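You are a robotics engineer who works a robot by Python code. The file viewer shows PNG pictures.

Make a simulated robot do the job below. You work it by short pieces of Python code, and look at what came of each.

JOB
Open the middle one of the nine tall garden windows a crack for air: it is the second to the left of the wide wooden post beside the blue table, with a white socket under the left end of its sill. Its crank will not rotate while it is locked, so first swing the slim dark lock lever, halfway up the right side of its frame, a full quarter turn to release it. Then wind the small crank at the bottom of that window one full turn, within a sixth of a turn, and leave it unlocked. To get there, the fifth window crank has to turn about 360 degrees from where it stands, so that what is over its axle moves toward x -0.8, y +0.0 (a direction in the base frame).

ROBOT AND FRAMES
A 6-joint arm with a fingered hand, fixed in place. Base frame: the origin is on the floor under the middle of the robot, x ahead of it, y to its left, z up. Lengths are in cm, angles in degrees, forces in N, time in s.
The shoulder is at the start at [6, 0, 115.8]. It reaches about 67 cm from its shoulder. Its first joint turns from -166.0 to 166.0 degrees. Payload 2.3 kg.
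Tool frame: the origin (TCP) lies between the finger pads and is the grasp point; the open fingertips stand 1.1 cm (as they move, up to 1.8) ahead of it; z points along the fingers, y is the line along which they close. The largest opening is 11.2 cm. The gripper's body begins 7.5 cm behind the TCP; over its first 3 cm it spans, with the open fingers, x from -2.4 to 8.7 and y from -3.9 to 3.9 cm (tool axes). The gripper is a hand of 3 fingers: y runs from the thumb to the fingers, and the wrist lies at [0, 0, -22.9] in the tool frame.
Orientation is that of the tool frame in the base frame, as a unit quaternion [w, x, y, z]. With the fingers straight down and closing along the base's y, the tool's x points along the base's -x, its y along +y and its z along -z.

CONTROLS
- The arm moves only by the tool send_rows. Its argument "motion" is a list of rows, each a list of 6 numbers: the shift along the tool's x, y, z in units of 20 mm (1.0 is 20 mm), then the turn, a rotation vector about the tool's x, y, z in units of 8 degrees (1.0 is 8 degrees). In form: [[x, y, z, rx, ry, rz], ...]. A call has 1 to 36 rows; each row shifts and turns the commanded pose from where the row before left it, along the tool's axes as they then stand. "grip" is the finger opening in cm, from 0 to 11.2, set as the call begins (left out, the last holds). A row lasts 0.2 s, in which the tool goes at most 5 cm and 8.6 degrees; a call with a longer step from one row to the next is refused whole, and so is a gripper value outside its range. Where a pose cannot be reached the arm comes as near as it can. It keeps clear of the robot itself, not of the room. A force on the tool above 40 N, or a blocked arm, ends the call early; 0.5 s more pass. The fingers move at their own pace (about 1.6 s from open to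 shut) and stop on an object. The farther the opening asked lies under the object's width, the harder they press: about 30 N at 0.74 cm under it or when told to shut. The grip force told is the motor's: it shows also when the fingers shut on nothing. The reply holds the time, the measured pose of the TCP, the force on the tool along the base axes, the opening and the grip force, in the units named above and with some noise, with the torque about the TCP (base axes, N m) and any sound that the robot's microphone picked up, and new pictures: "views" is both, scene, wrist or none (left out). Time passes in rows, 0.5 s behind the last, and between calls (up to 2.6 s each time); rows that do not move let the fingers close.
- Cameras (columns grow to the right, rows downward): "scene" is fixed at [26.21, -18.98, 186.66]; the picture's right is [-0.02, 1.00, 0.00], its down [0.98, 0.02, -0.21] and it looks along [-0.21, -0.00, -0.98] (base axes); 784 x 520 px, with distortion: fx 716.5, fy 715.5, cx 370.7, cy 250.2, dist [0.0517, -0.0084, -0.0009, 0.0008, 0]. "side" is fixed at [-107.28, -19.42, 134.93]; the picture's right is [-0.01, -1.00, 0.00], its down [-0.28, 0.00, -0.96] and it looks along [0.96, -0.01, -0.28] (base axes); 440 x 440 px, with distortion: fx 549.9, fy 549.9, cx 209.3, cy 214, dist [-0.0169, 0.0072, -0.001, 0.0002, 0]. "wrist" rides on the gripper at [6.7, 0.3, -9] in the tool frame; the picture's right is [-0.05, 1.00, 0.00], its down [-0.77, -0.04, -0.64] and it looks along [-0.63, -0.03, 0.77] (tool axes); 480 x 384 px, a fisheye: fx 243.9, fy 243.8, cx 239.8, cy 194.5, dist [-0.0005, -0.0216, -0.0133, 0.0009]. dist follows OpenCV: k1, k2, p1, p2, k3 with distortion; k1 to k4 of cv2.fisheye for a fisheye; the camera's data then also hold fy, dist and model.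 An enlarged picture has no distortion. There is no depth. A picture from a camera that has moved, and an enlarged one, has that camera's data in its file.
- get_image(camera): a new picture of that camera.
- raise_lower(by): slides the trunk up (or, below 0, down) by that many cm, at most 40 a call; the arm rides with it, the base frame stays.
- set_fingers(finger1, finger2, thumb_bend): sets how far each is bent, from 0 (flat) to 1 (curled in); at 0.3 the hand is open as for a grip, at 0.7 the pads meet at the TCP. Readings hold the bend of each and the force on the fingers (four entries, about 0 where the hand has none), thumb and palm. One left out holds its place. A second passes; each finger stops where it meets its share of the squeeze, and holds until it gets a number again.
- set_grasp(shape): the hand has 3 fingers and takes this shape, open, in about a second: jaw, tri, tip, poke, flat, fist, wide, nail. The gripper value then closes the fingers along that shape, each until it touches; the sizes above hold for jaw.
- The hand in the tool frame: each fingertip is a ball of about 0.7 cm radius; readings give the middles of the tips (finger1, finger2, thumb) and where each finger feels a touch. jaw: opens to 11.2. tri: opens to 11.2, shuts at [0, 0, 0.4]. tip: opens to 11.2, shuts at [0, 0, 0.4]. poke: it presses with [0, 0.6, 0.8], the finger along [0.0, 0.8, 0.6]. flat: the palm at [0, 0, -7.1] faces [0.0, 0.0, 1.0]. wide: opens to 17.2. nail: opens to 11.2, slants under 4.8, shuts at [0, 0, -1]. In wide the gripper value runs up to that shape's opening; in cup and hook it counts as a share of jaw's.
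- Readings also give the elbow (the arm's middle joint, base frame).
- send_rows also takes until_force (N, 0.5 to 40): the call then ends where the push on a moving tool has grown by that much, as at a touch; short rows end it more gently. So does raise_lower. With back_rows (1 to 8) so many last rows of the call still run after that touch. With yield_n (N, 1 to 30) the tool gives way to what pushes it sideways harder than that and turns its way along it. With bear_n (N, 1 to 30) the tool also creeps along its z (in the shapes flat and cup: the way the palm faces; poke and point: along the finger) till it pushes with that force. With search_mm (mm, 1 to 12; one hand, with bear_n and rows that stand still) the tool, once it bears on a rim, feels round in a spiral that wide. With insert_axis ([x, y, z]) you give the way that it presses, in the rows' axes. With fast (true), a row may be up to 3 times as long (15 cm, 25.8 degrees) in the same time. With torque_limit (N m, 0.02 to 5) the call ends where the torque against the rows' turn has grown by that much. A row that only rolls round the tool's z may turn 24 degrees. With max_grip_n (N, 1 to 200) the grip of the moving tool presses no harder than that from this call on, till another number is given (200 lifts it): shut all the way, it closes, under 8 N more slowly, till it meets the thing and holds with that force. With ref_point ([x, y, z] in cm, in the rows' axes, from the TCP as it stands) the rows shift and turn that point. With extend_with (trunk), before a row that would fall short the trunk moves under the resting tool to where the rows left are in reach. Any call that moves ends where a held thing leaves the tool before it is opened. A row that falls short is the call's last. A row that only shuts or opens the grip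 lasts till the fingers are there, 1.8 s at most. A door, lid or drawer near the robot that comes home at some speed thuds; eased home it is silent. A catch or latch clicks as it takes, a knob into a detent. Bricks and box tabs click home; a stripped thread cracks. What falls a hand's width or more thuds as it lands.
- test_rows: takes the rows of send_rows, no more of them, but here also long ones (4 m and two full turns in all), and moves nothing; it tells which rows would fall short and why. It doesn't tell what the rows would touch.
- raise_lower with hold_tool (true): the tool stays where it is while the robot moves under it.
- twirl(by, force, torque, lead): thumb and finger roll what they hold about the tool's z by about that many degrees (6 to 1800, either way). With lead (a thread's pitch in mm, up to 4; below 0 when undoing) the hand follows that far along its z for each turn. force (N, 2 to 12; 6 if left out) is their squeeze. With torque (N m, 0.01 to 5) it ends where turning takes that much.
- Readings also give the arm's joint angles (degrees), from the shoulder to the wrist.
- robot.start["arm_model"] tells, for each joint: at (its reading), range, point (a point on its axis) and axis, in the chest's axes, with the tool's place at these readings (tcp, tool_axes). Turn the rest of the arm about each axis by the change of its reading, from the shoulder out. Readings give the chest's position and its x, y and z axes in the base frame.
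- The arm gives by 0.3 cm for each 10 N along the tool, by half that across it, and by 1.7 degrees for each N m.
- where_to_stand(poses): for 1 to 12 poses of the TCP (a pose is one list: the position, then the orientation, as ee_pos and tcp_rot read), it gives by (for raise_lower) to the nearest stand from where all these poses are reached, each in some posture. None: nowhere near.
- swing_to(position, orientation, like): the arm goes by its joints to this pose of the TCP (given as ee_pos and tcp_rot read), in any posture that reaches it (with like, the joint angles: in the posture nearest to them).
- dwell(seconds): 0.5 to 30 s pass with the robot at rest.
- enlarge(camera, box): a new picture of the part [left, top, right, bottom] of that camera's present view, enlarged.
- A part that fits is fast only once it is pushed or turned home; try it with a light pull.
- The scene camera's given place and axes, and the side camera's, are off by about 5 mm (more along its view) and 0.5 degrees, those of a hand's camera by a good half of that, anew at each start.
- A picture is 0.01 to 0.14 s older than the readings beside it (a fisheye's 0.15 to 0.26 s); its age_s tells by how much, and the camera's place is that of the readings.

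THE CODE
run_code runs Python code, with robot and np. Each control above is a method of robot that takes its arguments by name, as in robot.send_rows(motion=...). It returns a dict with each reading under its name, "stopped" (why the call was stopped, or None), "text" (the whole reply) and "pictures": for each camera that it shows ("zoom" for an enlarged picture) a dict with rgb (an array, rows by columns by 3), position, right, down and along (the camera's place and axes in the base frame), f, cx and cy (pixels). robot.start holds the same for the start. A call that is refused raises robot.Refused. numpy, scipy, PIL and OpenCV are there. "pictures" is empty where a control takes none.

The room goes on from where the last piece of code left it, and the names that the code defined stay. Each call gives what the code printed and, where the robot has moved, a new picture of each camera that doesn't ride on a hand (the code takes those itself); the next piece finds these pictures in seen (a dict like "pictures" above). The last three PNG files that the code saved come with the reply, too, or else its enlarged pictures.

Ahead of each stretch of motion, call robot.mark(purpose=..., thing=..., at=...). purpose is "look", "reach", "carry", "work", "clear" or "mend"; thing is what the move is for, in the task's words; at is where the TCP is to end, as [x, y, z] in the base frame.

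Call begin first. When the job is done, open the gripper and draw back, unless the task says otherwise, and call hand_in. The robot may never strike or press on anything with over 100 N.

Request:
begin()

```text
The code runs in /workdir/runs/start0.
clock: 0.0
ee_pos: [22.66, -16.09, 127.87]
tcp_rot: [0.001, 0.0, 1.0, -0.003]
wrist_force: [-0.5, -0.5, 0.3]
ft_torque: [0.0, -0.01, -0.01]
opening: 11.18
finger_force: 0.1
shape: jaw
bend: [0.3, 0.3, 0.3]
finger forces: [0.1, 0.1, 0.0, 0.0, 0.1, 0.0]
fingertips: [[0.96, 6.24, 0.49], [-1.02, 6.23, 0.48], [0.0, -6.32, 0.31]]
joint angles: [43.8, 7.7, 0.0, 54.0, -105.9, -163.9, 120.3]
elbow: [10.14, -4.11, 137.76]
trunk travel left (down, up): [-51.3, 7.7]
chest position: [-0.11, 0.09, 115.83]
chest axes: [[1.0, 0.0004, 0.0008], [-0.0004, 1.0, -0.0007], [-0.0008, 0.0007, 1.0]]
at 0 s; pictures: scene, side
```

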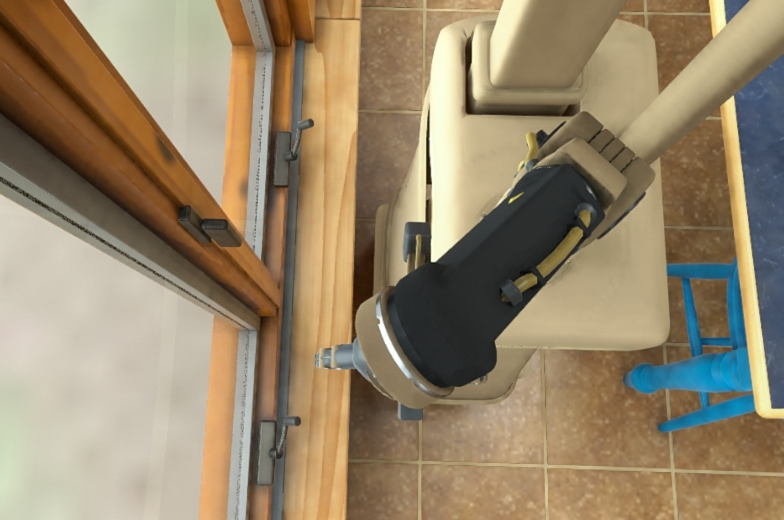

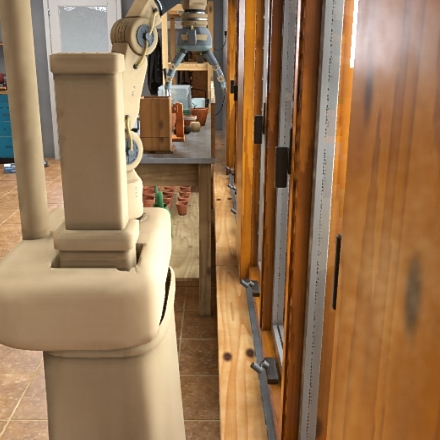

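```python
import json
s=robot.start
for k,v in s.items():
    if k not in('pictures',):
        print(k, v)
for k,p in s['pictures'].items():
    print(k,{a:b for a,b in p.items() if a!='rgb'})
from PIL import Image
w=robot.get_image(camera='wrist')
print(w.keys())
p=w['pictures']['wrist']
print({a:b for a,b in p.items() if a!='rgb'})
Image.fromarray(p['rgb']).resize((960,768),Image.LANCZOS).save('w0.png')
```

```text
stopped None
text clock: 0.0
ee_pos: [22.66, -16.09, 127.87]
tcp_rot: [0.001, 0.0, 1.0, -0.003]
wrist_force: [-0.5, -0.5, 0.3]
ft_torque: [0.0, -0.01, -0.01]
opening: 11.18
finger_force: 0.1
shape: jaw
bend: [0.3, 0.3, 0.3]
finger forces: [0.1, 0.1, 0.0, 0.0, 0.1, 0.0]
fingertips: [[0.96, 6.24, 0.49], [-1.02, 6.23, 0.48], [0.0, -6.32, 0.31]]
joint angles: [43.8, 7.7, 0.0, 54.0, -105.9, -163.9, 120.3]
elbow: [10.14, -4.11, 137.76]
trunk travel left (down, up): [-51.3, 7.7]
chest position: [-0.11, 0.09, 115.83]
chest axes: [[1.0, 0.0004, 0.0008], [-0.0004, 1.0, -0.0007], [-0.0008, 0.0007, 1.0]]
clock 0.0
ee_pos [22.66, -16.09, 127.87]
tcp_rot [0.001, 0.0, 1.0, -0.003]
wrist_force [-0.5, -0.5, 0.3]
ft_torque [0.0, -0.01, -0.01]
opening 11.18
finger_force 0.1
shape jaw
bend [0.3, 0.3, 0.3]
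finger forces [0.1, 0.1, 0.0, 0.0, 0.1, 0.0]
fingertips [[0.96, 6.24, 0.49], [-1.02, 6.23, 0.48], [0.0, -6.32, 0.31]]
joint angles [43.8, 7.7, 0.0, 54.0, -105.9, -163.9, 120.3]
elbow [10.14, -4.11, 137.76]
trunk travel left (down, up) [-51.3, 7.7]
chest position [-0.11, 0.09, 115.83]
chest axes [[1.0, 0.0004, 0.0008], [-0.0004, 1.0, -0.0007], [-0.0008, 0.0007, 1.0]]
arm_model {'at': [43.78, 7.73, 0.0, 53.97, -105.92, -163.87, 120.26], 'range': [[-164.0, 164.0], [-84.0, 118.0], [0.0, 0.0], [2.0, 147.0], [-164.0, 164.0], [-164.0, 164.0], [-172.0, 172.0]], 'point': [[6.09, -0.07, -14.12], [6.1, -0.08, 0.01], [6.77, -0.72, 6.81], [10.48, -4.28, 22.27], [13.76, -7.42, 28.11], [22.9, -16.18, 34.9], [22.9, -16.2, 27.9]], 'axis': [[-0.0008, 0.0007, -1.0], [0.6919, 0.722, -0.0001], [0.0, 0.0, 0.0], [0.6919, 0.722, -0.0001], [0.6361, -0.6096, 0.473], [0.4381, -0.749, -0.4971], [0.0012, -0.0034, -1.0]], 'slides': [False, False, False, False, False, False, False], 'tcp': [22.92, -16.25, 12.03], 'tool_axes': [[-1.0, -0.0015, -0.0012], [-0.0015, 1.0, -0.0034], [0.0012, -0.0034, -1.0]]}
scene {'position': array([ 26.21, -18.98, 186.66]), 'right': array([-0.022 ,  0.9998,  0.    ]), 'down': array([ 0.9773,  0.0215, -0.2106]), 'along': array([-0.2105, -0.0046, -0.9776]), 'f': 716.5, 'cx': 370.7, 'cy': 250.2, 'fy': 715.5, 'dist': array([ 0.0517, -0.0084, -0.0009,  0.0008,  0.    ]), 'model': 'radial', 'age_s': 0.112}
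wrist {'position': array([ 16.13, -15.74, 137.11]), 'right': array([ 0.0456,  0.999 , -0.0062]), 'down': array([ 0.7701, -0.0312,  0.6371]), 'along': array([ 0.6362, -0.0338, -0.7707]), 'f': 243.9, 'cx': 239.8, 'cy': 194.5, 'fy': 243.8, 'dist': array([-0.0005, -0.0216, -0.0133,  0.0009]), 'model': 'fisheye', 'age_s': 0.223}
side {'position': array([-107.28,  -19.42,  134.93]), 'right': array([-0.0053, -1.    ,  0.    ]), 'down': array([-0.2816,  0.0015, -0.9595]), 'along': array([ 0.9595, -0.0051, -0.2816]), 'f': 549.9, 'cx': 209.3, 'cy': 214.0, 'fy': 549.9, 'dist': array([-0.0169,  0.0072, -0.001 ,  0.0002,  0.    ]), 'model': 'radial', 'age_s': 0.11}
dict_keys(['stopped', 'text', 'taken', 'pictures'])
{'position': array([ 16.13, -15.74, 137.11]), 'right': array([ 0.0456,  0.999 , -0.0062]), 'down': array([ 0.7701, -0.0312,  0.6371]), 'along': array([ 0.6362, -0.0338, -0.7707]), 'f': 243.9, 'cx': 239.8, 'cy': 194.5, 'fy': 243.8, 'dist': array([-0.0005, -0.0216, -0.0133,  0.0009]), 'model': 'fisheye', 'age_s': 0.223}
at 0 s; pictures: w0.png
```

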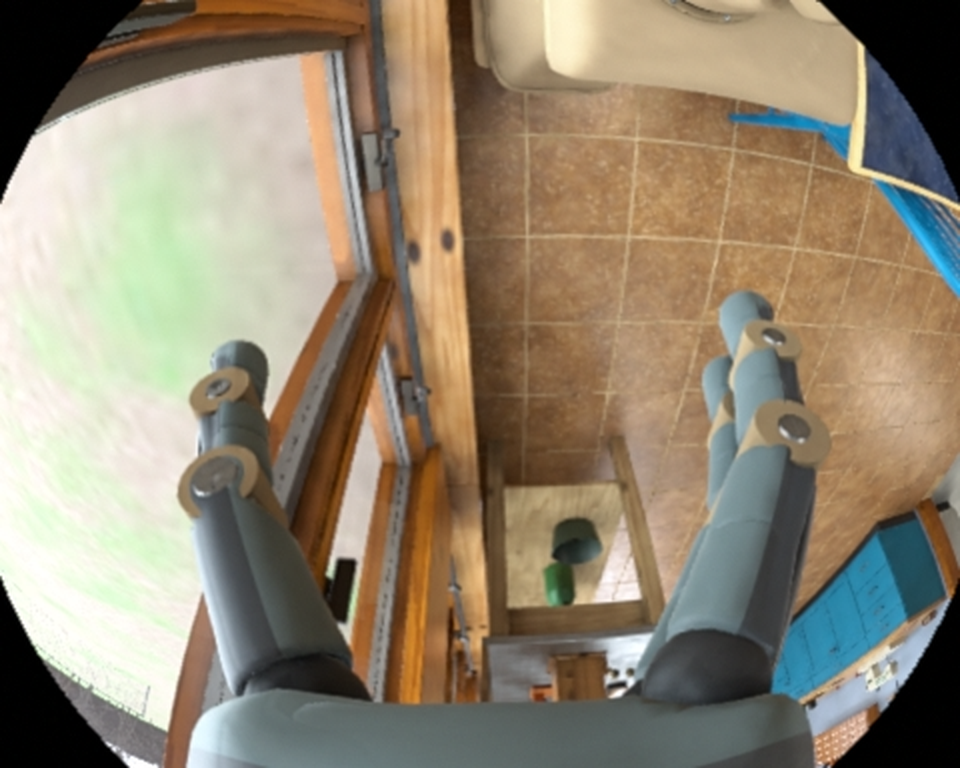

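```python
def zoom(cam,box,name=None):
    r=robot.enlarge(camera=cam,box=box)
    p=r['pictures']['zoom']
    if name: Image.fromarray(p['rgb']).save(name)
    return p
z1=zoom('scene',[150,170,280,280],'z1.png')
z2=zoom('scene',[220,390,340,510],'z2.png')
z3=zoom('side',[200,60,360,220],'z3.png')
for z in (z1,z2,z3): print(z['rgb'].shape,{a:b for a,b in z.items() if a!='rgb'})
```

```text
(521, 784, 3) {'position': array([ 26.21, -18.98, 186.66]), 'right': array([-0.022 ,  0.9998,  0.    ]), 'down': array([ 0.9773,  0.0215, -0.2106]), 'along': array([-0.2105, -0.0046, -0.9776]), 'f': 3390.7, 'cx': 1126.3, 'cy': 379.4, 'age_s': 0.112}
(521, 784, 3) {'position': array([ 26.21, -18.98, 186.66]), 'right': array([-0.022 ,  0.9998,  0.    ]), 'down': array([ 0.9773,  0.0215, -0.2106]), 'along': array([-0.2105, -0.0046, -0.9776]), 'f': 3131.0, 'cx': 786.8, 'cy': -609.9, 'age_s': 0.112}
(440, 440, 3) {'position': array([-107.28,  -19.42,  134.93]), 'right': array([-0.0053, -1.    ,  0.    ]), 'down': array([-0.2816,  0.0015, -0.9595]), 'along': array([ 0.9595, -0.0051, -0.2816]), 'f': 1509.9, 'cx': 25.5, 'cy': 423.2, 'age_s': 0.11}
at 0 s; pictures: z1.png, z2.png, z3.png
```

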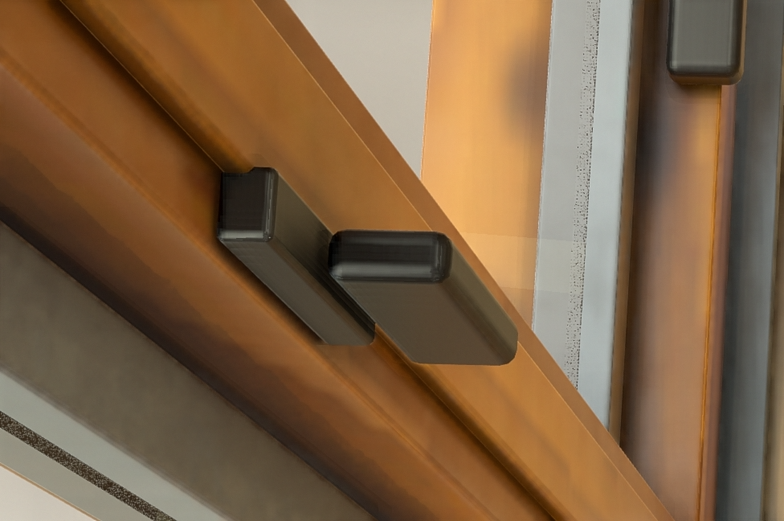

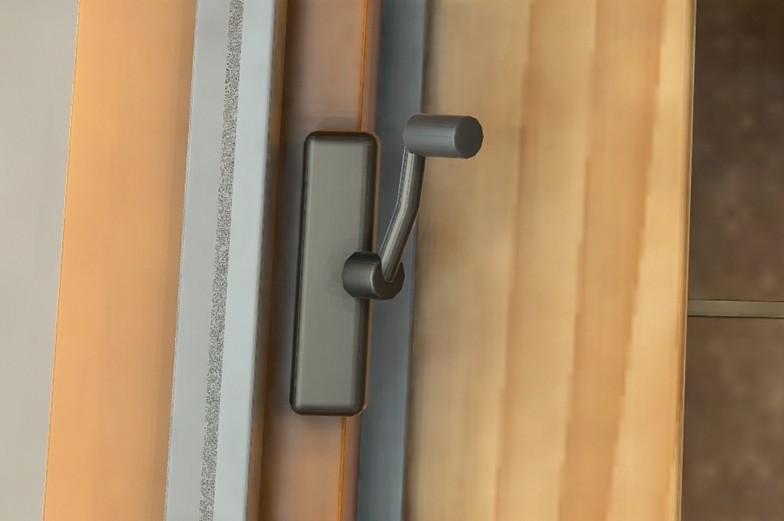

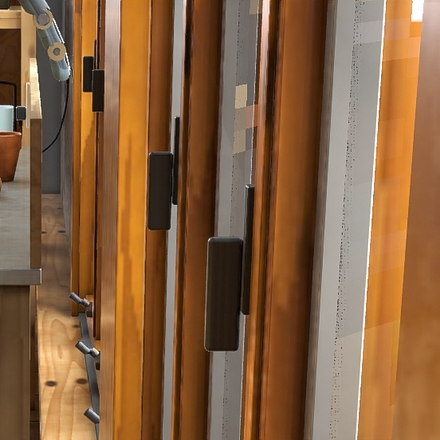

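```python
z4=zoom('side',[220,260,320,400],'z4.png')
z5=zoom('side',[180,0,440,440],'z5.png')
z6=zoom('scene',[220,0,400,210],'z6.png')
for z in (z4,z5,z6): print(z['rgb'].shape,{a:b for a,b in z.items() if a!='rgb'})
```

```text
(440, 440, 3) {'position': array([-107.28,  -19.42,  134.93]), 'right': array([-0.0053, -1.    ,  0.    ]), 'down': array([-0.2816,  0.0015, -0.9595]), 'along': array([ 0.9595, -0.0051, -0.2816]), 'f': 1720.1, 'cx': 29.6, 'cy': -144.1, 'age_s': 0.11}
(440, 440, 3) {'position': array([-107.28,  -19.42,  134.93]), 'right': array([-0.0053, -1.    ,  0.    ]), 'down': array([-0.2816,  0.0015, -0.9595]), 'along': array([ 0.9595, -0.0051, -0.2816]), 'f': 547.3, 'cx': 207.1, 'cy': 213.5, 'age_s': 0.11}
(521, 784, 3) {'position': array([ 26.21, -18.98, 186.66]), 'right': array([-0.022 ,  0.9998,  0.    ]), 'down': array([ 0.9773,  0.0215, -0.2106]), 'along': array([-0.2105, -0.0046, -0.9776]), 'f': 1787.1, 'cx': 543.0, 'cy': 620.4, 'age_s': 0.112}
at 0 s; pictures: z4.png, z5.png, z6.png
```

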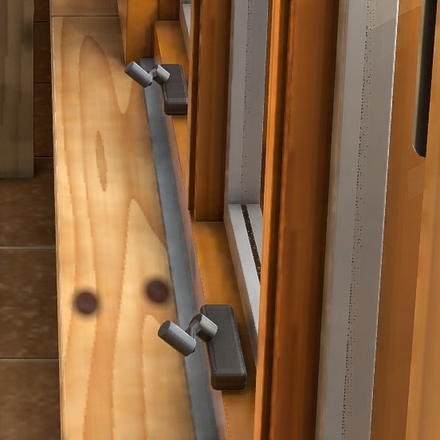

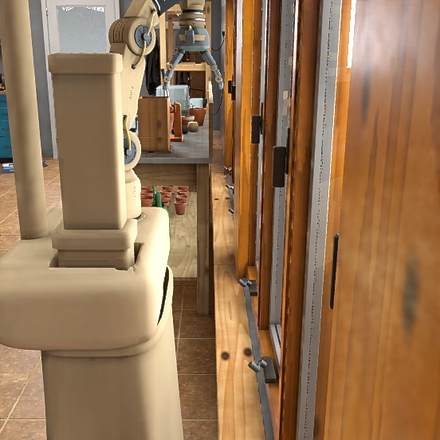

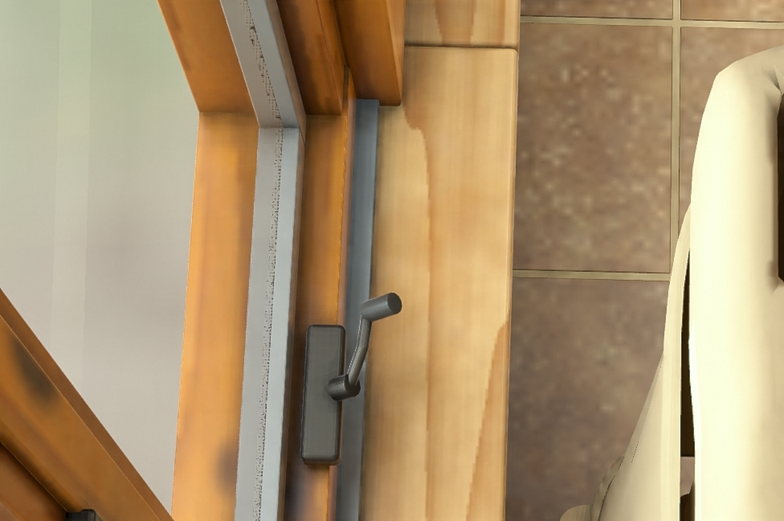

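```python
import cv2
from scipy.spatial.transform import Rotation as Rot
np.set_printoptions(precision=2,suppress=True)
def ray(p,u,v):
    m=p.get('model')
    if m=='fisheye':
        K=np.array([[p['f'],0,p['cx']],[0,p.get('fy',p['f']),p['cy']],[0,0,1]])
        x,y=cv2.fisheye.undistortPoints(np.array([[[u,v]]],float),K,np.array(p['dist'],float))[0,0]
    elif m=='radial':
        K=np.array([[p['f'],0,p['cx']],[0,p.get('fy',p['f']),p['cy']],[0,0,1]])
        x,y=cv2.undistortPoints(np.array([[[u,v]]],float),K,np.array(p['dist'],float))[0,0]
    else:
        x=(u-p['cx'])/p['f']; y=(v-p['cy'])/p['f']
    d=x*np.array(p['right'])+y*np.array(p['down'])+np.array(p['along'])
    return np.array(p['position'],float),d/np.linalg.norm(d)
def proj(p,X):
    X=np.atleast_2d(np.array(X,float))-p['position']
    c=np.stack([X@p['right'],X@p['down'],X@p['along']],1)
    m=p.get('model')
    K=np.array([[p['f'],0,p['cx']],[0,p.get('fy',p['f']),p['cy']],[0,0,1]])
    if m=='fisheye':
        r=np.hypot(c[:,0],c[:,1]); th=np.arctan2(r,c[:,2]); k=p['dist']
        td=th*(1+k[0]*th**2+k[1]*th**4+k[2]*th**6+k[3]*th**8)
        return np.stack([K[0,0]*td*c[:,0]/r+K[0,2],K[1,1]*td*c[:,1]/r+K[1,2]],1)
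    if m=='radial':
        return cv2.projectPoints(c,np.zeros(3),np.zeros(3),K,np.array(p['dist'],float))[0][:,0]
    return np.stack([p['f']*c[:,0]/c[:,2]+p['cx'],p['f']*c[:,1]/c[:,2]+p['cy']],1)
def tri(*obs):
    A=np.zeros((3,3));b=np.zeros(3);rs=[]
    for p,u,v in obs:
        o,d=ray(p,u,v);M=np.eye(3)-np.outer(d,d);A+=M;b+=M@o;rs.append((o,d))
    X=np.linalg.solve(A,b)
    return X,[round(float(np.linalg.norm(np.cross(X-o,d))),2) for o,d in rs]
def onplane(p,u,v,ax,val):
    o,d=ray(p,u,v);t=(val-o[ax])/d[ax];return o+t*d
print('knob tip',tri((z2,468,137),(z4,165,329)))
print('hub tip',tri((z2,386,280),(z4,198,321)))
print('lever top outer +x corner',tri((z1,448,262),(z3,208,238)))
print('lever top inner',tri((z1,332,258),(z3,242,238)))
print('lever bottom outer',tri((z1,515,350),(z3,206,349)))
print('plate top',tri((z1,270,205),(z3,246,186)))
print('plate bot',tri((z1,372,335),(z3,244,314)))
sc=robot.start['pictures']['scene'];sd=robot.start['pictures']['side']
print('post edge',onplane(z6,400,104,2,50), onplane(z6,405,45,2,50))
```

```text
knob tip (array([ 29.51, -32.39,  50.29]), [0.03, 0.03])
hub tip (array([ 35.62, -35.99,  47.35]), [0.03, 0.03])
lever top outer +x corner (array([  8.67, -34.06, 115.78]), [0.08, 0.08])
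lever top inner (array([  8.62, -36.63, 115.77]), [0.14, 0.14])
lever bottom outer (array([  8.64, -34.19, 106.97]), [0.1, 0.1])
plate top (array([  8.56, -36.87, 119.81]), [0.03, 0.03])
plate bot (array([  8.95, -37.07, 109.71]), [0.15, 0.15])
post edge [-47.   -32.52  50.  ] [-52.42 -32.31  50.  ]
at 0 s; pictures: none, as the robot has not moved
```

```python
from PIL import ImageEnhance
def save(p,name,gamma=1.0,scale=1,crop=None):
    a=(255*(p['rgb']/255.)**gamma).astype(np.uint8)
    im=Image.fromarray(a)
    if crop: im=im.crop(crop)
    if scale!=1: im=im.resize((int(im.width*scale),int(im.height*scale)),Image.BICUBIC)
    im.save(name)
z7=zoom('side',[255,122,325,192]); save(z7,'z7.png',0.6,2)
z8=zoom('scene',[150,185,270,265]); save(z8,'z8.png',0.55,2,(100,60,660,450))
z9=zoom('side',[232,335,302,405]); save(z9,'z9.png',0.7,2)
```

```text
at 0 s; pictures: z7.png, z8.png, z9.png
```

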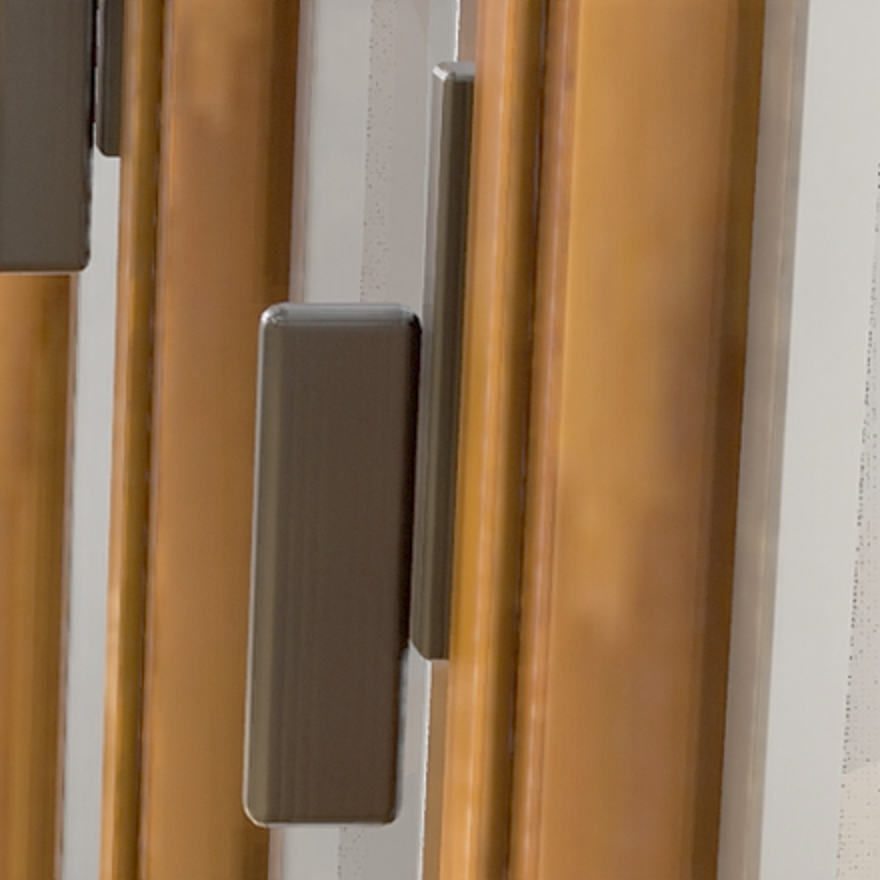

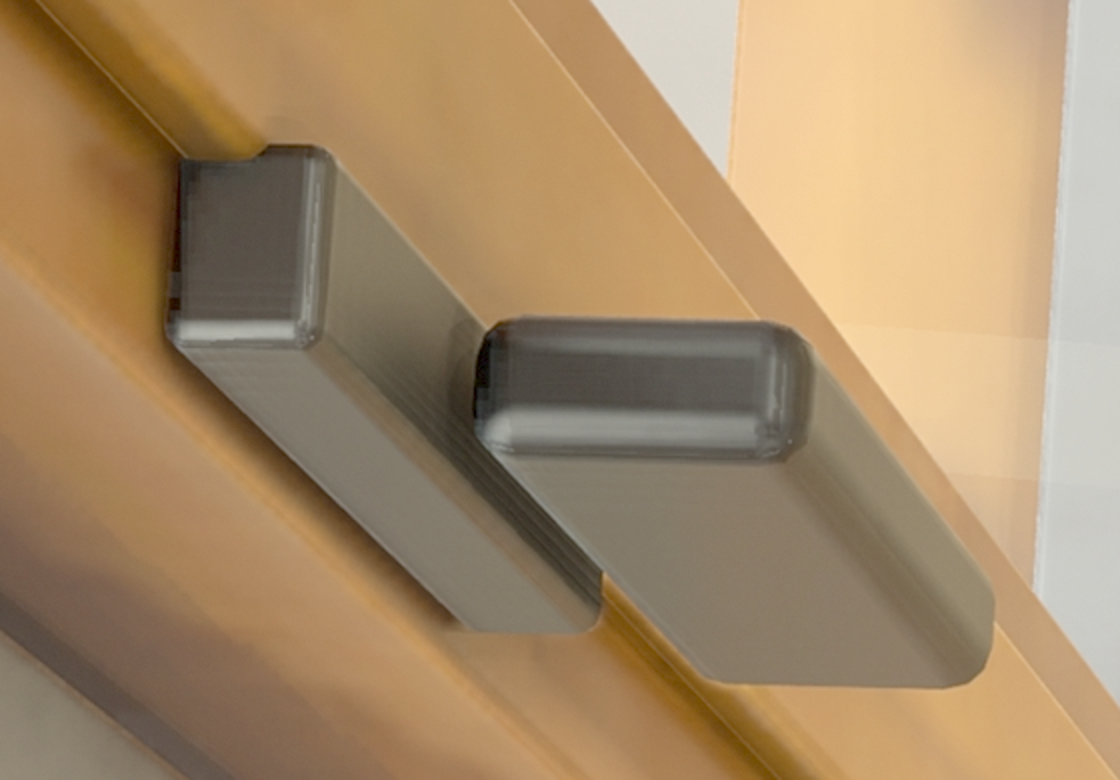

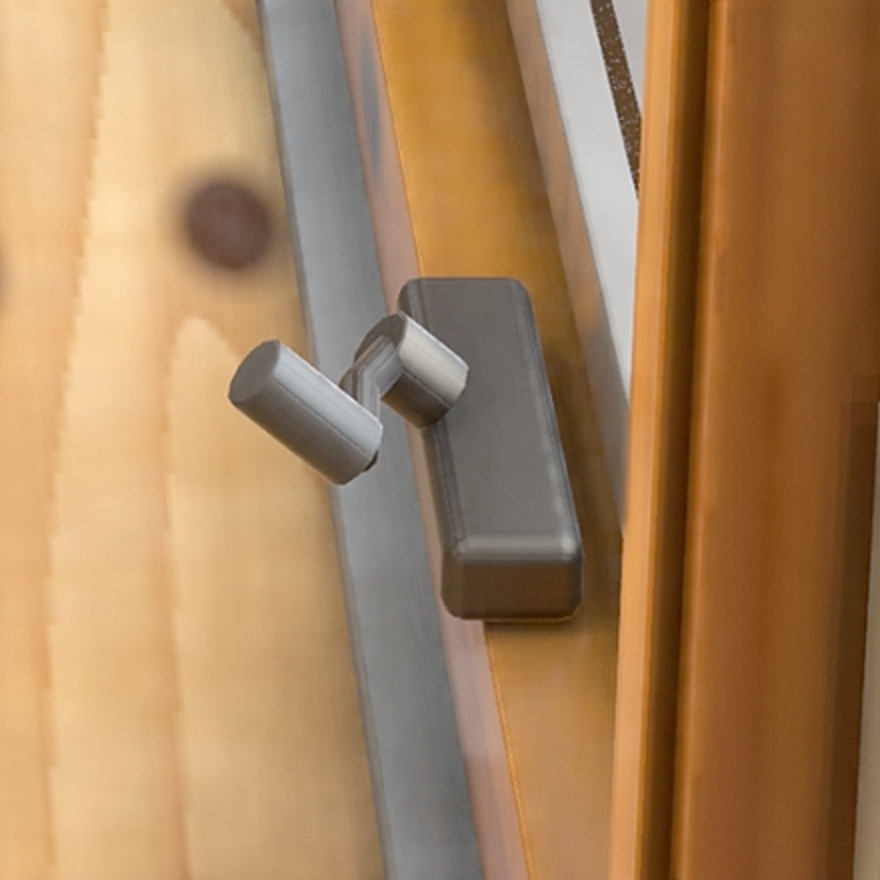

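```python
def c8(u,v): return (z8,100+u/2,60+v/2)
def c7(u,v): return (z7,u/2,v/2)
def c9(u,v): return (z9,u/2,v/2)
print('lever top outer -x',tri(c8(800,330),c7(262,320)))
print('lever top inner -x',tri(c8(482,325),c7(420,322)))
print('lever bot outer',tri(c8(990,640),c7(245,820)))
for uv in [(475,380),(812,380),(640,317),(640,458)]: print(uv,onplane(*c8(*uv),2,115.6))
for uv in [(170,250),(332,250),(290,145),(250,348)]: print(uv,onplane(*c8(*uv),2,119.7))
print('plate top',tri(c8(328,155),c7(434,76)))
print('plate bot',tri(c8(602,578),c7(412,650)))
for uv in [(262,320),(420,322),(245,820),(400,820),(434,76),(412,655),(472,76),(450,655)]: print(uv,onplane(*c7(*uv),0,7.6))
# crank
z10=zoom('scene',[225,400,330,500]); save(z10,'z10.png',0.7,2,(150,20,650,500))
print(z10['rgb'].shape)
for uv in [(255,372),(362,458),(380,345),(445,398),(445,545),(580,545),(450,618),(578,618),(402,282),(525,282)]:
    print(uv,onplane(*c9(*uv),0,29.5),onplane(*c9(*uv),0,35.6))
```

```text
lever top outer -x (array([  8.05, -34.08, 115.7 ]), [0.02, 0.02])
lever top inner -x (array([  8.04, -36.67, 115.65]), [0.09, 0.09])
lever bot outer (array([  8.57, -34.12, 106.93]), [0.04, 0.04])
(475, 380) [  8.49 -36.61 115.6 ]
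(812, 380) [  8.43 -33.96 115.6 ]
(640, 317) [  7.95 -35.35 115.6 ]
(640, 458) [  9.09 -35.27 115.6 ]
(170, 250) [  8.57 -37.93 119.7 ]
(332, 250) [  8.54 -36.73 119.7 ]
(290, 145) [  7.74 -37.1  119.7 ]
(250, 348) [  9.31 -37.28 119.7 ]
plate top (array([  7.84, -36.78, 119.82]), [0.0, 0.0])
plate bot (array([  8.75, -36.89, 109.87]), [0.06, 0.06])
(262, 320) [  7.6  -34.04 115.78]
(420, 322) [  7.6  -36.69 115.74]
(245, 820) [  7.6  -34.04 107.17]
(400, 820) [  7.6  -36.69 107.17]
(434, 76) [  7.6  -36.75 119.85]
(412, 655) [  7.6  -36.78 110.05]
(472, 76) [  7.6  -37.38 119.85]
(450, 655) [  7.6  -37.43 110.05]
(521, 784, 3)
(255, 372) [ 29.5  -32.28  50.37] [ 35.6  -32.86  46.6 ]
(362, 458) [ 29.5  -34.76  48.15] [ 35.6  -35.45  44.28]
(380, 345) [ 29.5  -35.09  51.06] [ 35.6  -35.79  47.32]
(445, 398) [ 29.5  -36.6   49.69] [ 35.6  -37.37  45.89]
(445, 545) [ 29.5  -36.71  45.89] [ 35.6  -37.49  41.92]
(580, 545) [ 29.5  -39.79  45.88] [ 35.6  -40.7   41.91]
(450, 618) [ 29.5  -36.89  43.98] [ 35.6  -37.66  39.93]
(578, 618) [ 29.5  -39.81  43.97] [ 35.6  -40.72  39.92]
(402, 282) [ 29.5  -35.54  52.66] [ 35.6  -36.26  48.99]
(525, 282) [ 29.5  -38.31  52.65] [ 35.6  -39.16  48.98]
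at 0 s; pictures: z10.png
```

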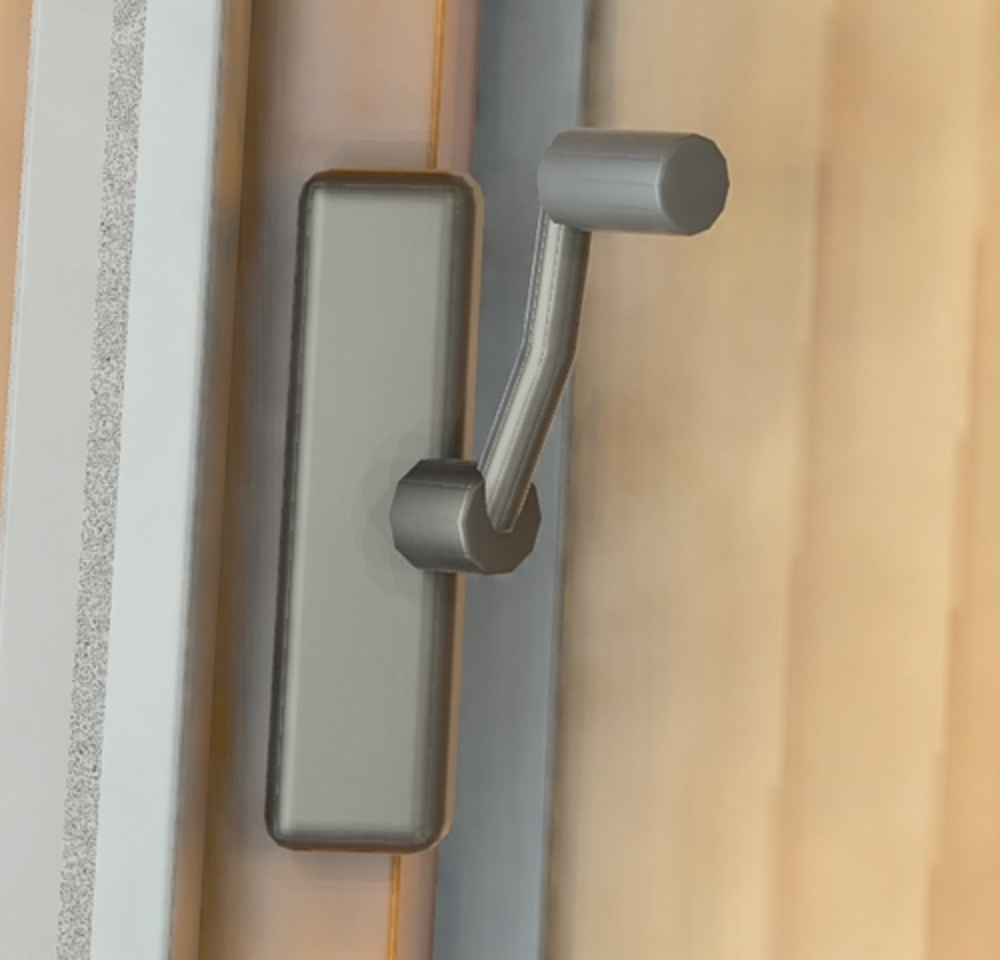

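```python
def c10(u,v): return (z10,150+u/2,20+v/2)
ktip,e=tri(c10(694,184),c9(254,371));print('ktip',ktip,e)
htip,e=tri(c10(501,522),c9(381,346));print('htip',htip,e)
for a,b in [((280,340),(382,424)),((231,401),(338,485))]:
    A=onplane(*c9(*a),0,ktip[0]);B=onplane(*c9(*b),0,ktip[0]);d=A-B;print(A,B,np.degrees(np.arctan2(d[2],d[1])),np.linalg.norm(d))
for a,b in [((403,312),(468,366))]:
    A=onplane(*c9(*a),0,htip[0]);B=onplane(*c9(*b),0,htip[0]);d=A-B;print(A,B,np.degrees(np.arctan2(d[2],d[1])),np.linalg.norm(d))
print('knob diam',onplane(*c10(694,133),2,ktip[2]),onplane(*c10(694,236),2,ktip[2]))
print('housing',tri(c10(465,185),c9(450,545)),tri(c10(310,180),c9(575,545)),tri(c10(440,840),c9(408,282)))
# sill: knots in wrist & side
w0=p
print('knot1',tri((w0,413/2,251/2),(z4,156,291)),'knot2',tri((w0,447/2,240/2),(z4,85,302)))
print('wrist knob',proj(w0,ktip)*2, 'lever',proj(w0,[8.5,-35.3,107])*2)
for zz in (38,40,42): print(zz,onplane(z2,690,300,2,zz),onplane(z4,58,430,2,zz),'|',onplane(z2,415,300,2,zz),onplane(z4,192,430,2,zz))
```

```text
ktip [ 29.51 -32.32  50.4 ] [0.06, 0.06]
htip [ 35.53 -35.84  47.33] [0.03, 0.03]
[ 29.51 -32.83  51.19] [ 29.51 -35.19  49.03] 42.46606441115046 3.202091706570907
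[ 29.51 -31.76  49.63] [ 29.51 -34.24  47.45] 41.26807570590028 3.2969773088581817
[ 35.53 -36.3   48.23] [ 35.53 -37.88  46.79] 42.53803835612459 2.137779418948457
knob diam [ 28.63 -32.42  50.4 ] [ 30.4  -32.34  50.4 ]
housing (array([ 29.73, -36.94,  45.75]), [0.08, 0.08]) (array([ 29.7 , -39.78,  45.76]), [0.07, 0.07]) (array([ 41.17, -36.99,  45.63]), [0.08, 0.08])
knot1 (array([ 58.52, -33.57,  36.94]), [0.46, 0.46]) knot2 (array([ 56.32, -25.78,  36.96]), [0.46, 0.46])
wrist knob [[391.13 134.14]] lever [[177.69  14.51]]
38 [ 36.83 -23.17  38.  ] [ 32.1  -22.82  38.  ] | [ 37.1  -35.73  38.  ] [ 32.04 -35.37  38.  ]
40 [ 36.68 -23.11  40.  ] [ 29.23 -22.75  40.  ] | [ 36.96 -35.51  40.  ] [ 29.16 -35.04  40.  ]
42 [ 36.54 -23.05  42.  ] [ 26.35 -22.68  42.  ] | [ 36.81 -35.28  42.  ] [ 26.29 -34.71  42.  ]
at 0 s; pictures: none, as the robot has not moved
```

```python
from scipy.optimize import least_squares
am=robot.start['arm_model']
Q0=np.array(am['at']);PT=np.array(am['point']);AX=np.array(am['axis']);RG=np.array(am['range'])
T0=np.array(am['tcp']);R0=np.array(am['tool_axes']).T
act=[0,1,3,4,5,6]
def fk(q,h=115.83,allp=False):
    R=np.eye(3);t=np.zeros(3);pts=[]
    for i in range(7):
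        pts.append(R@PT[i]+t)
        if i==2: continue
        Ri=Rot.from_rotvec(AX[i]/np.linalg.norm(AX[i])*np.radians(q[i]-Q0[i])).as_matrix()
        t=t+R@(PT[i]-Ri@PT[i]);R=R@Ri
    c=np.array([-0.11,0.09,h])
    if allp: return np.array(pts)+c
    return R@T0+t+c,R@R0
def ik(P,R,h,q0):
    def f(x):
        q=np.zeros(7);q[act]=x
        p,r=fk(q,h)
        return np.r_[p-P,20*Rot.from_matrix(r@R.T).as_rotvec()]
    x0=np.clip(np.array(q0)[act],RG[act,0]+.01,RG[act,1]-.01)
    s=least_squares(f,x0,bounds=(RG[act,0],RG[act,1]))
    q=np.zeros(7);q[act]=s.x
    return q,np.linalg.norm(s.fun)
def allik(P,R,h,n=24):
    out=[];rs=np.random.RandomState(0)
    for _ in range(n):
        q,e=ik(P,R,h,rs.uniform(RG[:,0],RG[:,1]))
        if e<0.05 and not any(np.abs(q-o).max()<2 for o in out): out.append(q)
    return out
def frame(z,x):
    z=np.array(z,float);z/=np.linalg.norm(z);x=np.array(x,float);x-=z*(x@z);x/=np.linalg.norm(x)
    return np.stack([x,np.cross(z,x),z],1)
def quat(R):
    x,y,z,w=Rot.from_matrix(R).as_quat();return [w,x,y,z]
def mat(q): return Rot.from_quat([q[1],q[2],q[3],q[0]]).as_matrix()
PL=np.array([8.5,-35.2,109])
for h in (95,88,80):
  for nm,xx in (('cam up',[0,0,1]),('cam down',[0,0,-1])):
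    R=frame([0,-1,0],xx)
    print(h,nm)
    for q in allik(PL,R,h,14): print('   ',q,'elbow',fk(q,h,True)[3])
el=np.radians(41);A=np.array([0,np.cos(el),np.sin(el)]);U=np.array([0,-np.sin(el),np.cos(el)])
C=np.array([35.53,-32.32,50.4])-1.3*A
for nm,xx in (('cam up',U),('cam +x',[1,0,0]),('cam -x',[-1,0,0])):
    R=frame(-A,xx)
    poses=[list(C+6*(np.cos(t)*np.array([-1,0,0])-np.sin(t)*U))+quat(R) for t in np.radians(np.arange(0,360,45))]
    print(nm,robot.where_to_stand(poses=poses)['text'])
    for q in allik(C,R,75,14): print('   ',q,'elbow',fk(q,75,True)[3])
```

```text
95 cam up
    [ 78.5  -25.74   0.   145.57  31.69 -36.92  80.39] elbow [  4.56   7.09 116.92]
95 cam down
    [ 78.53 -25.74   0.   145.58  31.63 -36.91 -99.56] elbow [  4.57   7.09 116.92]
88 cam up
    [  78.56  -29.78    0.    128.76 -132.03   16.79 -145.46] elbow [  4.27   8.58 109.36]
    [ 78.51 -29.77   0.   128.77  56.52 -16.86  42.91] elbow [  4.26   8.58 109.36]
88 cam down
    [  78.6   -29.78    0.    128.76 -132.12   16.76   34.64] elbow [  4.27   8.59 109.36]
    [  78.54  -29.78    0.    128.78   56.42  -16.83 -137.  ] elbow [  4.26   8.58 109.36]
80 cam up
    [ 78.57 -26.49   0.   104.88 -49.95  18.72 129.4 ] elbow [  4.51   7.37 101.83]
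    [ 78.54 -26.48   0.   104.84 139.5  -18.78 -41.17] elbow [  4.51   7.37 101.83]
80 cam down
    [ 78.61 -26.5    0.   104.89 -49.86  18.69 -50.67] elbow [  4.52   7.37 101.83]
    [ 78.58 -26.49   0.   104.85 139.57 -18.75 138.75] elbow [  4.52   7.37 101.83]
cam up by: -50.0
    [  28.52   63.89    0.     90.7  -106.57   48.49 -137.15] elbow [ 25.2  -10.44  82.37]
    [ 28.5   63.91   0.    90.68  98.85 -48.51  68.23] elbow [ 25.21 -10.43  82.36]
cam +x by: -50.0
    [  28.51   63.89    0.     90.72 -106.59   48.49  132.87] elbow [ 25.2  -10.43  82.37]
    [ 28.5   63.91   0.    90.69  98.84 -48.51 -21.75] elbow [ 25.21 -10.43  82.36]
cam -x by: -50.0
    [  28.52   63.88    0.     90.72 -106.58   48.49  -47.14] elbow [ 25.2  -10.44  82.37]
at 0 s; pictures: scene, side
```

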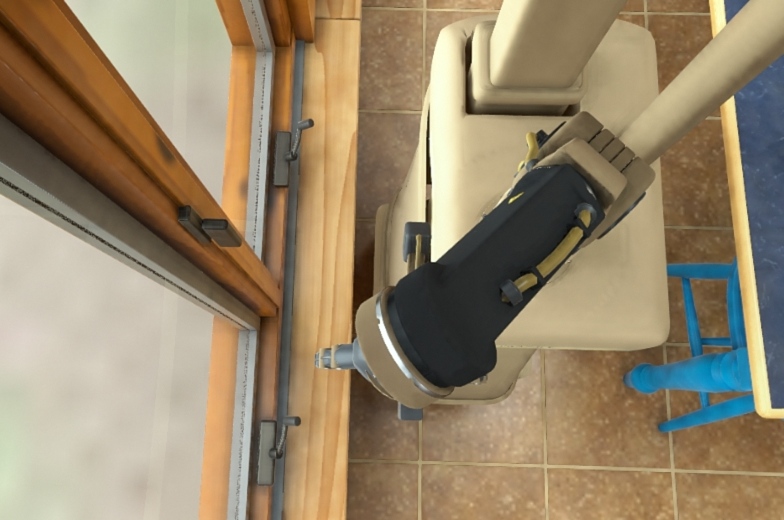

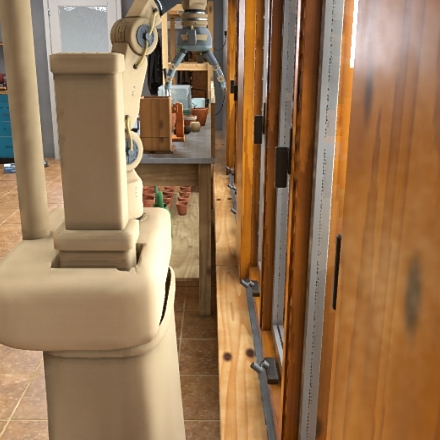

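```python
h=76.8
RL=frame([0,-1,0],[0,0,-1])
PV=np.array([8.5,-35.35,114.8])
PG=np.array([8.5,-34.9,109.0])
qg,e=ik(PG,RL,h,[78,-26,0,100,-50,30,-50]);print('grasp',qg,e)
for nm,ax,fr in (('+x',[0,-1,0],1),('-x',[0,1,0],1),('out',[1,0,0],1),('out half',[1,0,0],.5)):
    q=qg.copy();print(nm)
    for t in range(0,91,5):
        r=Rot.from_rotvec(np.array(ax)*np.radians(t)).as_matrix();r2=Rot.from_rotvec(np.array(ax)*np.radians(t*fr)).as_matrix()
        q,e=ik(PV+r@(PG-PV),r2@RL,h,q)
        if t%30==0: print('  ',t,q,round(e,2))
PP=np.array([8.5,-29.0,109.0])
qp,e=ik(PP,RL,h,qg);print('pre',qp,e)
hand=np.array([[0,7,1],[0,-7,1],[8.7,3.9,-7.5],[8.7,-3.9,-7.5],[9,0,-11],[-2.4,0,0]])
for s_ in np.linspace(0,1,11):
    q=Q0+(qp-Q0)*s_;P,R=fk(q,h);pts=P+hand@R.T
    print(round(s_,1),P,'z',R[:,2],'min y',pts[:,1].min().round(1),'elbow',fk(q,h,True)[3])
print(robot.where_to_stand(poses=[list(PP)+quat(RL),list(PG)+quat(RL)])['text'])
```

```text
grasp [ 78.33 -23.94   0.    93.85 -37.83  26.69 -67.73] 4.379113932371839e-11
+x
   0 [ 78.33 -23.94   0.    93.85 -37.83  26.69 -67.73] 0.0
   30 [ 65.88 -20.97   0.    89.44 -60.21  36.95 -23.37] 0.0
   60 [ 58.01 -15.68   0.    78.68 -66.46  47.56   3.77] 0.0
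   90 [ 55.42  -9.08   0.    62.74 -64.4   56.53  22.67] 0.0
-x
   0 [ 78.33 -23.94   0.    93.85 -37.83  26.69 -67.73] 0.0
   30 [  91.98  -23.51    0.     91.18   -1.33   25.88 -131.34] 0.0
   60 [  98.66  -20.      0.     81.78    6.88   33.79 -172.  ] 0.48
   90 [  87.51  -17.81    0.     76.    -26.97   34.95 -172.  ] 2.86
out
   0 [ 78.33 -23.94   0.    93.85 -37.83  26.69 -67.73] 0.0
   30 [  78.34    7.84    0.     15.54  -48.64  115.57 -123.77] 1.29
   60 [  80.76    6.59    0.     15.54  -57.66  136.5  -137.17] 10.15
   90 [  85.28    7.66    0.     16.37  -74.17  164.   -159.47] 19.41
out half
   0 [ 78.33 -23.94   0.    93.85 -37.83  26.69 -67.73] 0.0
   30 [ 76.01 -16.2    0.    64.41 -34.67  68.31 -96.47] 0.0
   60 [  75.77    4.56    0.     15.54  -51.81  116.88 -124.21] 2.48
   90 [  77.13    3.5     0.     15.54  -53.05  122.65 -127.9 ] 8.23
pre [ 67.92 -36.15   0.   100.16 -52.86  38.94 -62.31] 3.1204828062967045e-14
0.0 [ 22.81 -16.16  88.83] z [ 0. -0. -1.] min y -23.2 elbow [10.37 -4.19 99.07]
0.1 [ 28.37 -11.39  90.81] z [ 0.33  0.18 -0.93] min y -18.0 elbow [ 9.   -3.13 99.47]
0.2 [33.46 -8.37 95.63] z [ 0.63  0.29 -0.73] min y -15.4 elbow [ 7.71 -1.94 99.74]
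0.3 [ 37.    -7.62 102.38] z [ 0.86  0.28 -0.43] min y -14.7 elbow [ 6.52 -0.64 99.87]
0.4 [ 38.2   -9.21 109.79] z [ 0.98  0.17 -0.11] min y -15.8 elbow [ 5.44  0.76 99.86]
0.5 [ 36.71 -12.76 116.44] z [ 0.98 -0.03  0.19] min y -19.6 elbow [ 4.48  2.24 99.73]
0.6 [ 32.72 -17.52 121.04] z [ 0.87 -0.28  0.41] min y -24.1 elbow [ 3.66  3.78 99.45]
0.7 [ 26.85 -22.49 122.68] z [ 0.67 -0.55  0.5 ] min y -28.1 elbow [ 2.98  5.38 99.05]
0.8 [ 20.09 -26.62 120.97] z [ 0.42 -0.78  0.45] min y -30.7 elbow [ 2.45  7.   98.51]
0.9 [ 13.61 -28.99 116.15] z [ 0.18 -0.94  0.27] min y -31.3 elbow [ 2.07  8.64 97.85]
1.0 [  8.5 -29.  109. ] z [-0. -1. -0.] min y -30.0 elbow [ 1.84 10.26 97.06]
by: -40.0
at 0 s; pictures: scene, side
```

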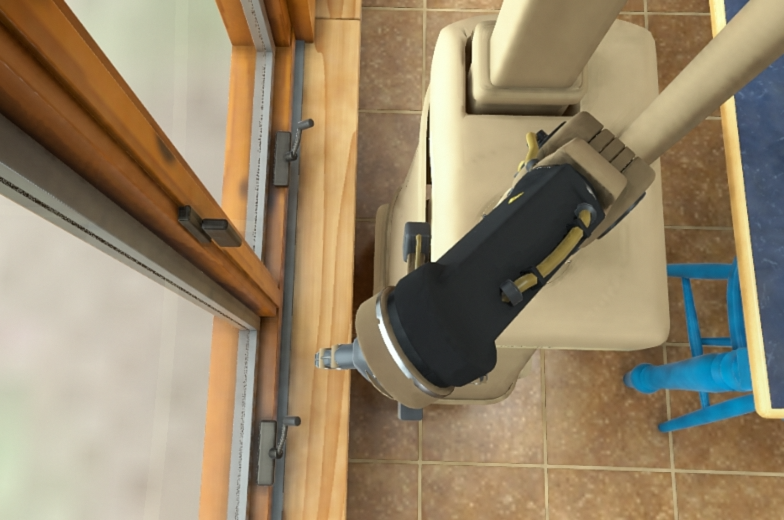

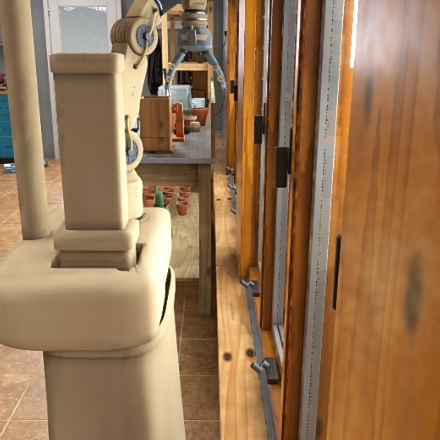

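```python
from scipy.optimize import minimize
from scipy.special import comb
print('crank1 hub',onplane(z6,350,388,2,47.3),'post corner',onplane(z6,400,104,2,38))
def rows_from(P0,R0_,poses):
    rows=[];P,R=np.array(P0,float),R0_
    for Pn,Rn in poses:
        d=R.T@(np.array(Pn)-P);w=Rot.from_matrix(R.T@Rn).as_rotvec()
        rows.append([float(v) for v in np.r_[d/2.0,np.degrees(w)/8.0]]);P,R=np.array(Pn,float),Rn
    return rows
def bez(cp,s):
    n=len(cp)-1;s=np.asarray(s)[:,None]
    return sum(comb(n,k)*s**k*(1-s)**(n-k)*cp[k] for k in range(n+1))
def resample(qs,h,dmax=3.5,amax=7.8):
    ps=[fk(q,h) for q in qs]
    L=[0]
    for (a,b),(c,d) in zip(ps[:-1],ps[1:]):
        L.append(L[-1]+max(np.linalg.norm(c-a)/dmax,np.degrees(Rot.from_matrix(b.T@d).magnitude())/amax))
    L=np.array(L);n=int(np.ceil(L[-1]))
    t=np.linspace(0,L[-1],n+1)[1:]
    return np.stack([np.interp(t,L,qs[:,j]) for j in range(7)],1)
h=75.83
PP=np.array([8.5,-28.5,109.0])
qp,e=ik(PP,RL,h,qg);print(qp,e)
def mk(x):
    a=np.zeros((2,7));a[:,act]=x.reshape(2,6)
    return np.array([Q0,a[0],a[1],qp])
def cost(x):
    qs=bez(mk(x),np.linspace(0,1,17));ps=[fk(q,h) for q in qs]
    c=0
    for (a,b),(cc,d) in zip(ps[:-1],ps[1:]):
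        c+=np.sum((cc-a)**2)+0.06*np.degrees(Rot.from_matrix(b.T@d).magnitude())**2
    c+=0.012*np.sum(np.diff(qs,axis=0)**2)
    for P,R in ps: c+=20*max(0,-30.0-(P+hand@R.T)[:,1].min())**2
    c+=np.sum(np.maximum(0,RG[act,0]+8-qs[1:,act])**2)+np.sum(np.maximum(0,qs[1:,act]-RG[act,1]+8)**2)
    return c
x0=np.array([(Q0+(qp-Q0)*t)[act] for t in (1/3,2/3)]).ravel()
res=minimize(cost,x0,method='L-BFGS-B',options={'maxiter':60})
qs1=resample(bez(mk(res.x),np.linspace(0,1,200)),h)
print(len(qs1))
for q in qs1:
    P,R=fk(q,h);print(q.round(0),P.round(1),R[:,2],(P+hand@R.T)[:,1].min().round(1))
```

```text
crank1 hub [-22.95 -35.9   47.3 ] post corner [-53.43 -33.71  38.  ]
[ 66.17 -35.68   0.    96.79 -53.53  42.69 -64.77] 7.056138920236022e-14
19
[  52.    3.    0.   57. -110. -154.  110.] [ 21.8 -16.7  88.8] [ 0.11 -0.   -0.99] -23.7
[  59.   -2.    0.   62. -113. -144.   99.] [ 21.1 -17.4  89.6] [ 0.23 -0.04 -0.97] -24.4
[  65.   -6.    0.   66. -115. -134.   89.] [ 20.7 -18.2  90.6] [ 0.33 -0.11 -0.94] -25.2
[  71.  -11.    0.   71. -117. -124.   80.] [ 20.4 -19.1  91.5] [ 0.41 -0.19 -0.89] -26.0
[  77.  -16.    0.   77. -119. -114.   71.] [ 20.2 -20.   92.3] [ 0.48 -0.28 -0.83] -26.9
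[  81.  -20.    0.   83. -119. -104.   63.] [ 20.1 -20.9  93.2] [ 0.53 -0.38 -0.76] -27.7
[  85.  -25.    0.   90. -119.  -95.   54.] [ 20.1 -21.8  94. ] [ 0.57 -0.47 -0.67] -28.4
[  87.  -29.    0.   97. -118.  -85.   46.] [ 20.1 -22.6  94.9] [ 0.6  -0.56 -0.58] -28.9
[  89.  -33.    0.  104. -117.  -75.   39.] [ 20.1 -23.3  95.7] [ 0.61 -0.63 -0.47] -29.3
[  90.  -37.    0.  110. -114.  -65.   31.] [ 20.  -24.   96.5] [ 0.61 -0.7  -0.36] -29.6
[  90.  -41.    0.  117. -111.  -55.   24.] [ 19.7 -24.6  97.5] [ 0.6  -0.76 -0.25] -29.8
[  89.  -43.    0.  122. -106.  -46.   17.] [ 19.1 -25.1  98.5] [ 0.57 -0.81 -0.14] -29.9
[  87.  -45.    0.  126. -101.  -36.    9.] [ 18.1 -25.7  99.7] [ 0.52 -0.85 -0.03] -30.0
[ 85. -47.   0. 128. -95. -26.   1.] [ 16.7 -26.3 100.9] [ 0.45 -0.89  0.05] -30.0
[ 82. -47.   0. 129. -89. -15.  -7.] [ 14.9 -26.9 102.3] [ 0.35 -0.93  0.12] -30.0
[ 79. -47.   0. 128. -82.  -4. -17.] [ 12.8 -27.5 103.7] [ 0.25 -0.95  0.16] -30.0
[ 75. -45.   0. 123. -74.   9. -29.] [ 10.6 -28.1 105.3] [ 0.13 -0.98  0.17] -29.9
[ 71. -42.   0. 114. -64.  24. -44.] [  8.7 -28.6 106.9] [ 0.03 -0.99  0.11] -29.7
[ 66. -36.   0.  97. -54.  43. -65.] [  8.5 -28.5 109. ] [-0. -1. -0.] -29.5
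at 0 s; pictures: none, as the robot has not moved
```

```python
robot.mark(purpose='reach',thing='lock lever',at=[8.5,-28.5,109.0])
r=robot.raise_lower(by=-40);print(r['text'])
cur=(np.array(r['ee_pos']),mat(r['tcp_rot']))
poses=[fk(q,h) for q in qs1];poses[-1]=(PP,RL)
rows=rows_from(*cur,poses)
print(np.abs(np.array(rows)).max(0),max(np.linalg.norm(x[3:])*8 for x in rows))
t=robot.test_rows(motion=rows);print(t['text'])
```

```text
clock: 5.3
ee_pos: [22.76, -15.99, 88.0]
tcp_rot: [0.001, 0.0, 1.0, -0.003]
wrist_force: [-0.1, -0.5, -0.3]
ft_torque: [0.03, -0.02, 0.0]
opening: 11.18
finger_force: 0.1
shape: jaw
bend: [0.3, 0.3, 0.3]
finger forces: [0.0, 0.0, 0.0, 0.0, 0.0, 0.1]
fingertips: [[0.96, 6.24, 0.49], [-1.02, 6.23, 0.48], [0.0, -6.32, 0.31]]
joint angles: [43.7, 7.4, 0.0, 55.0, -108.4, -161.3, 117.9]
elbow: [10.46, -4.5, 98.44]
trunk travel left (down, up): [-11.3, 47.7]
chest position: [-0.09, -0.01, 76.03]
chest axes: [[1.0, 0.0, 0.0008], [0.0, 1.0, -0.0007], [-0.0008, 0.0007, 1.0]]
[1.02 1.27 0.48 0.84 0.83 0.47] 7.5236090956038355
every row is in reach
fingertips at the last pose, as now bent (base frame): [[14.8, -29.3, 107.9], [14.8, -29.3, 109.9], [2.3, -29.2, 108.9]]
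at 5 s; pictures: scene, side
```

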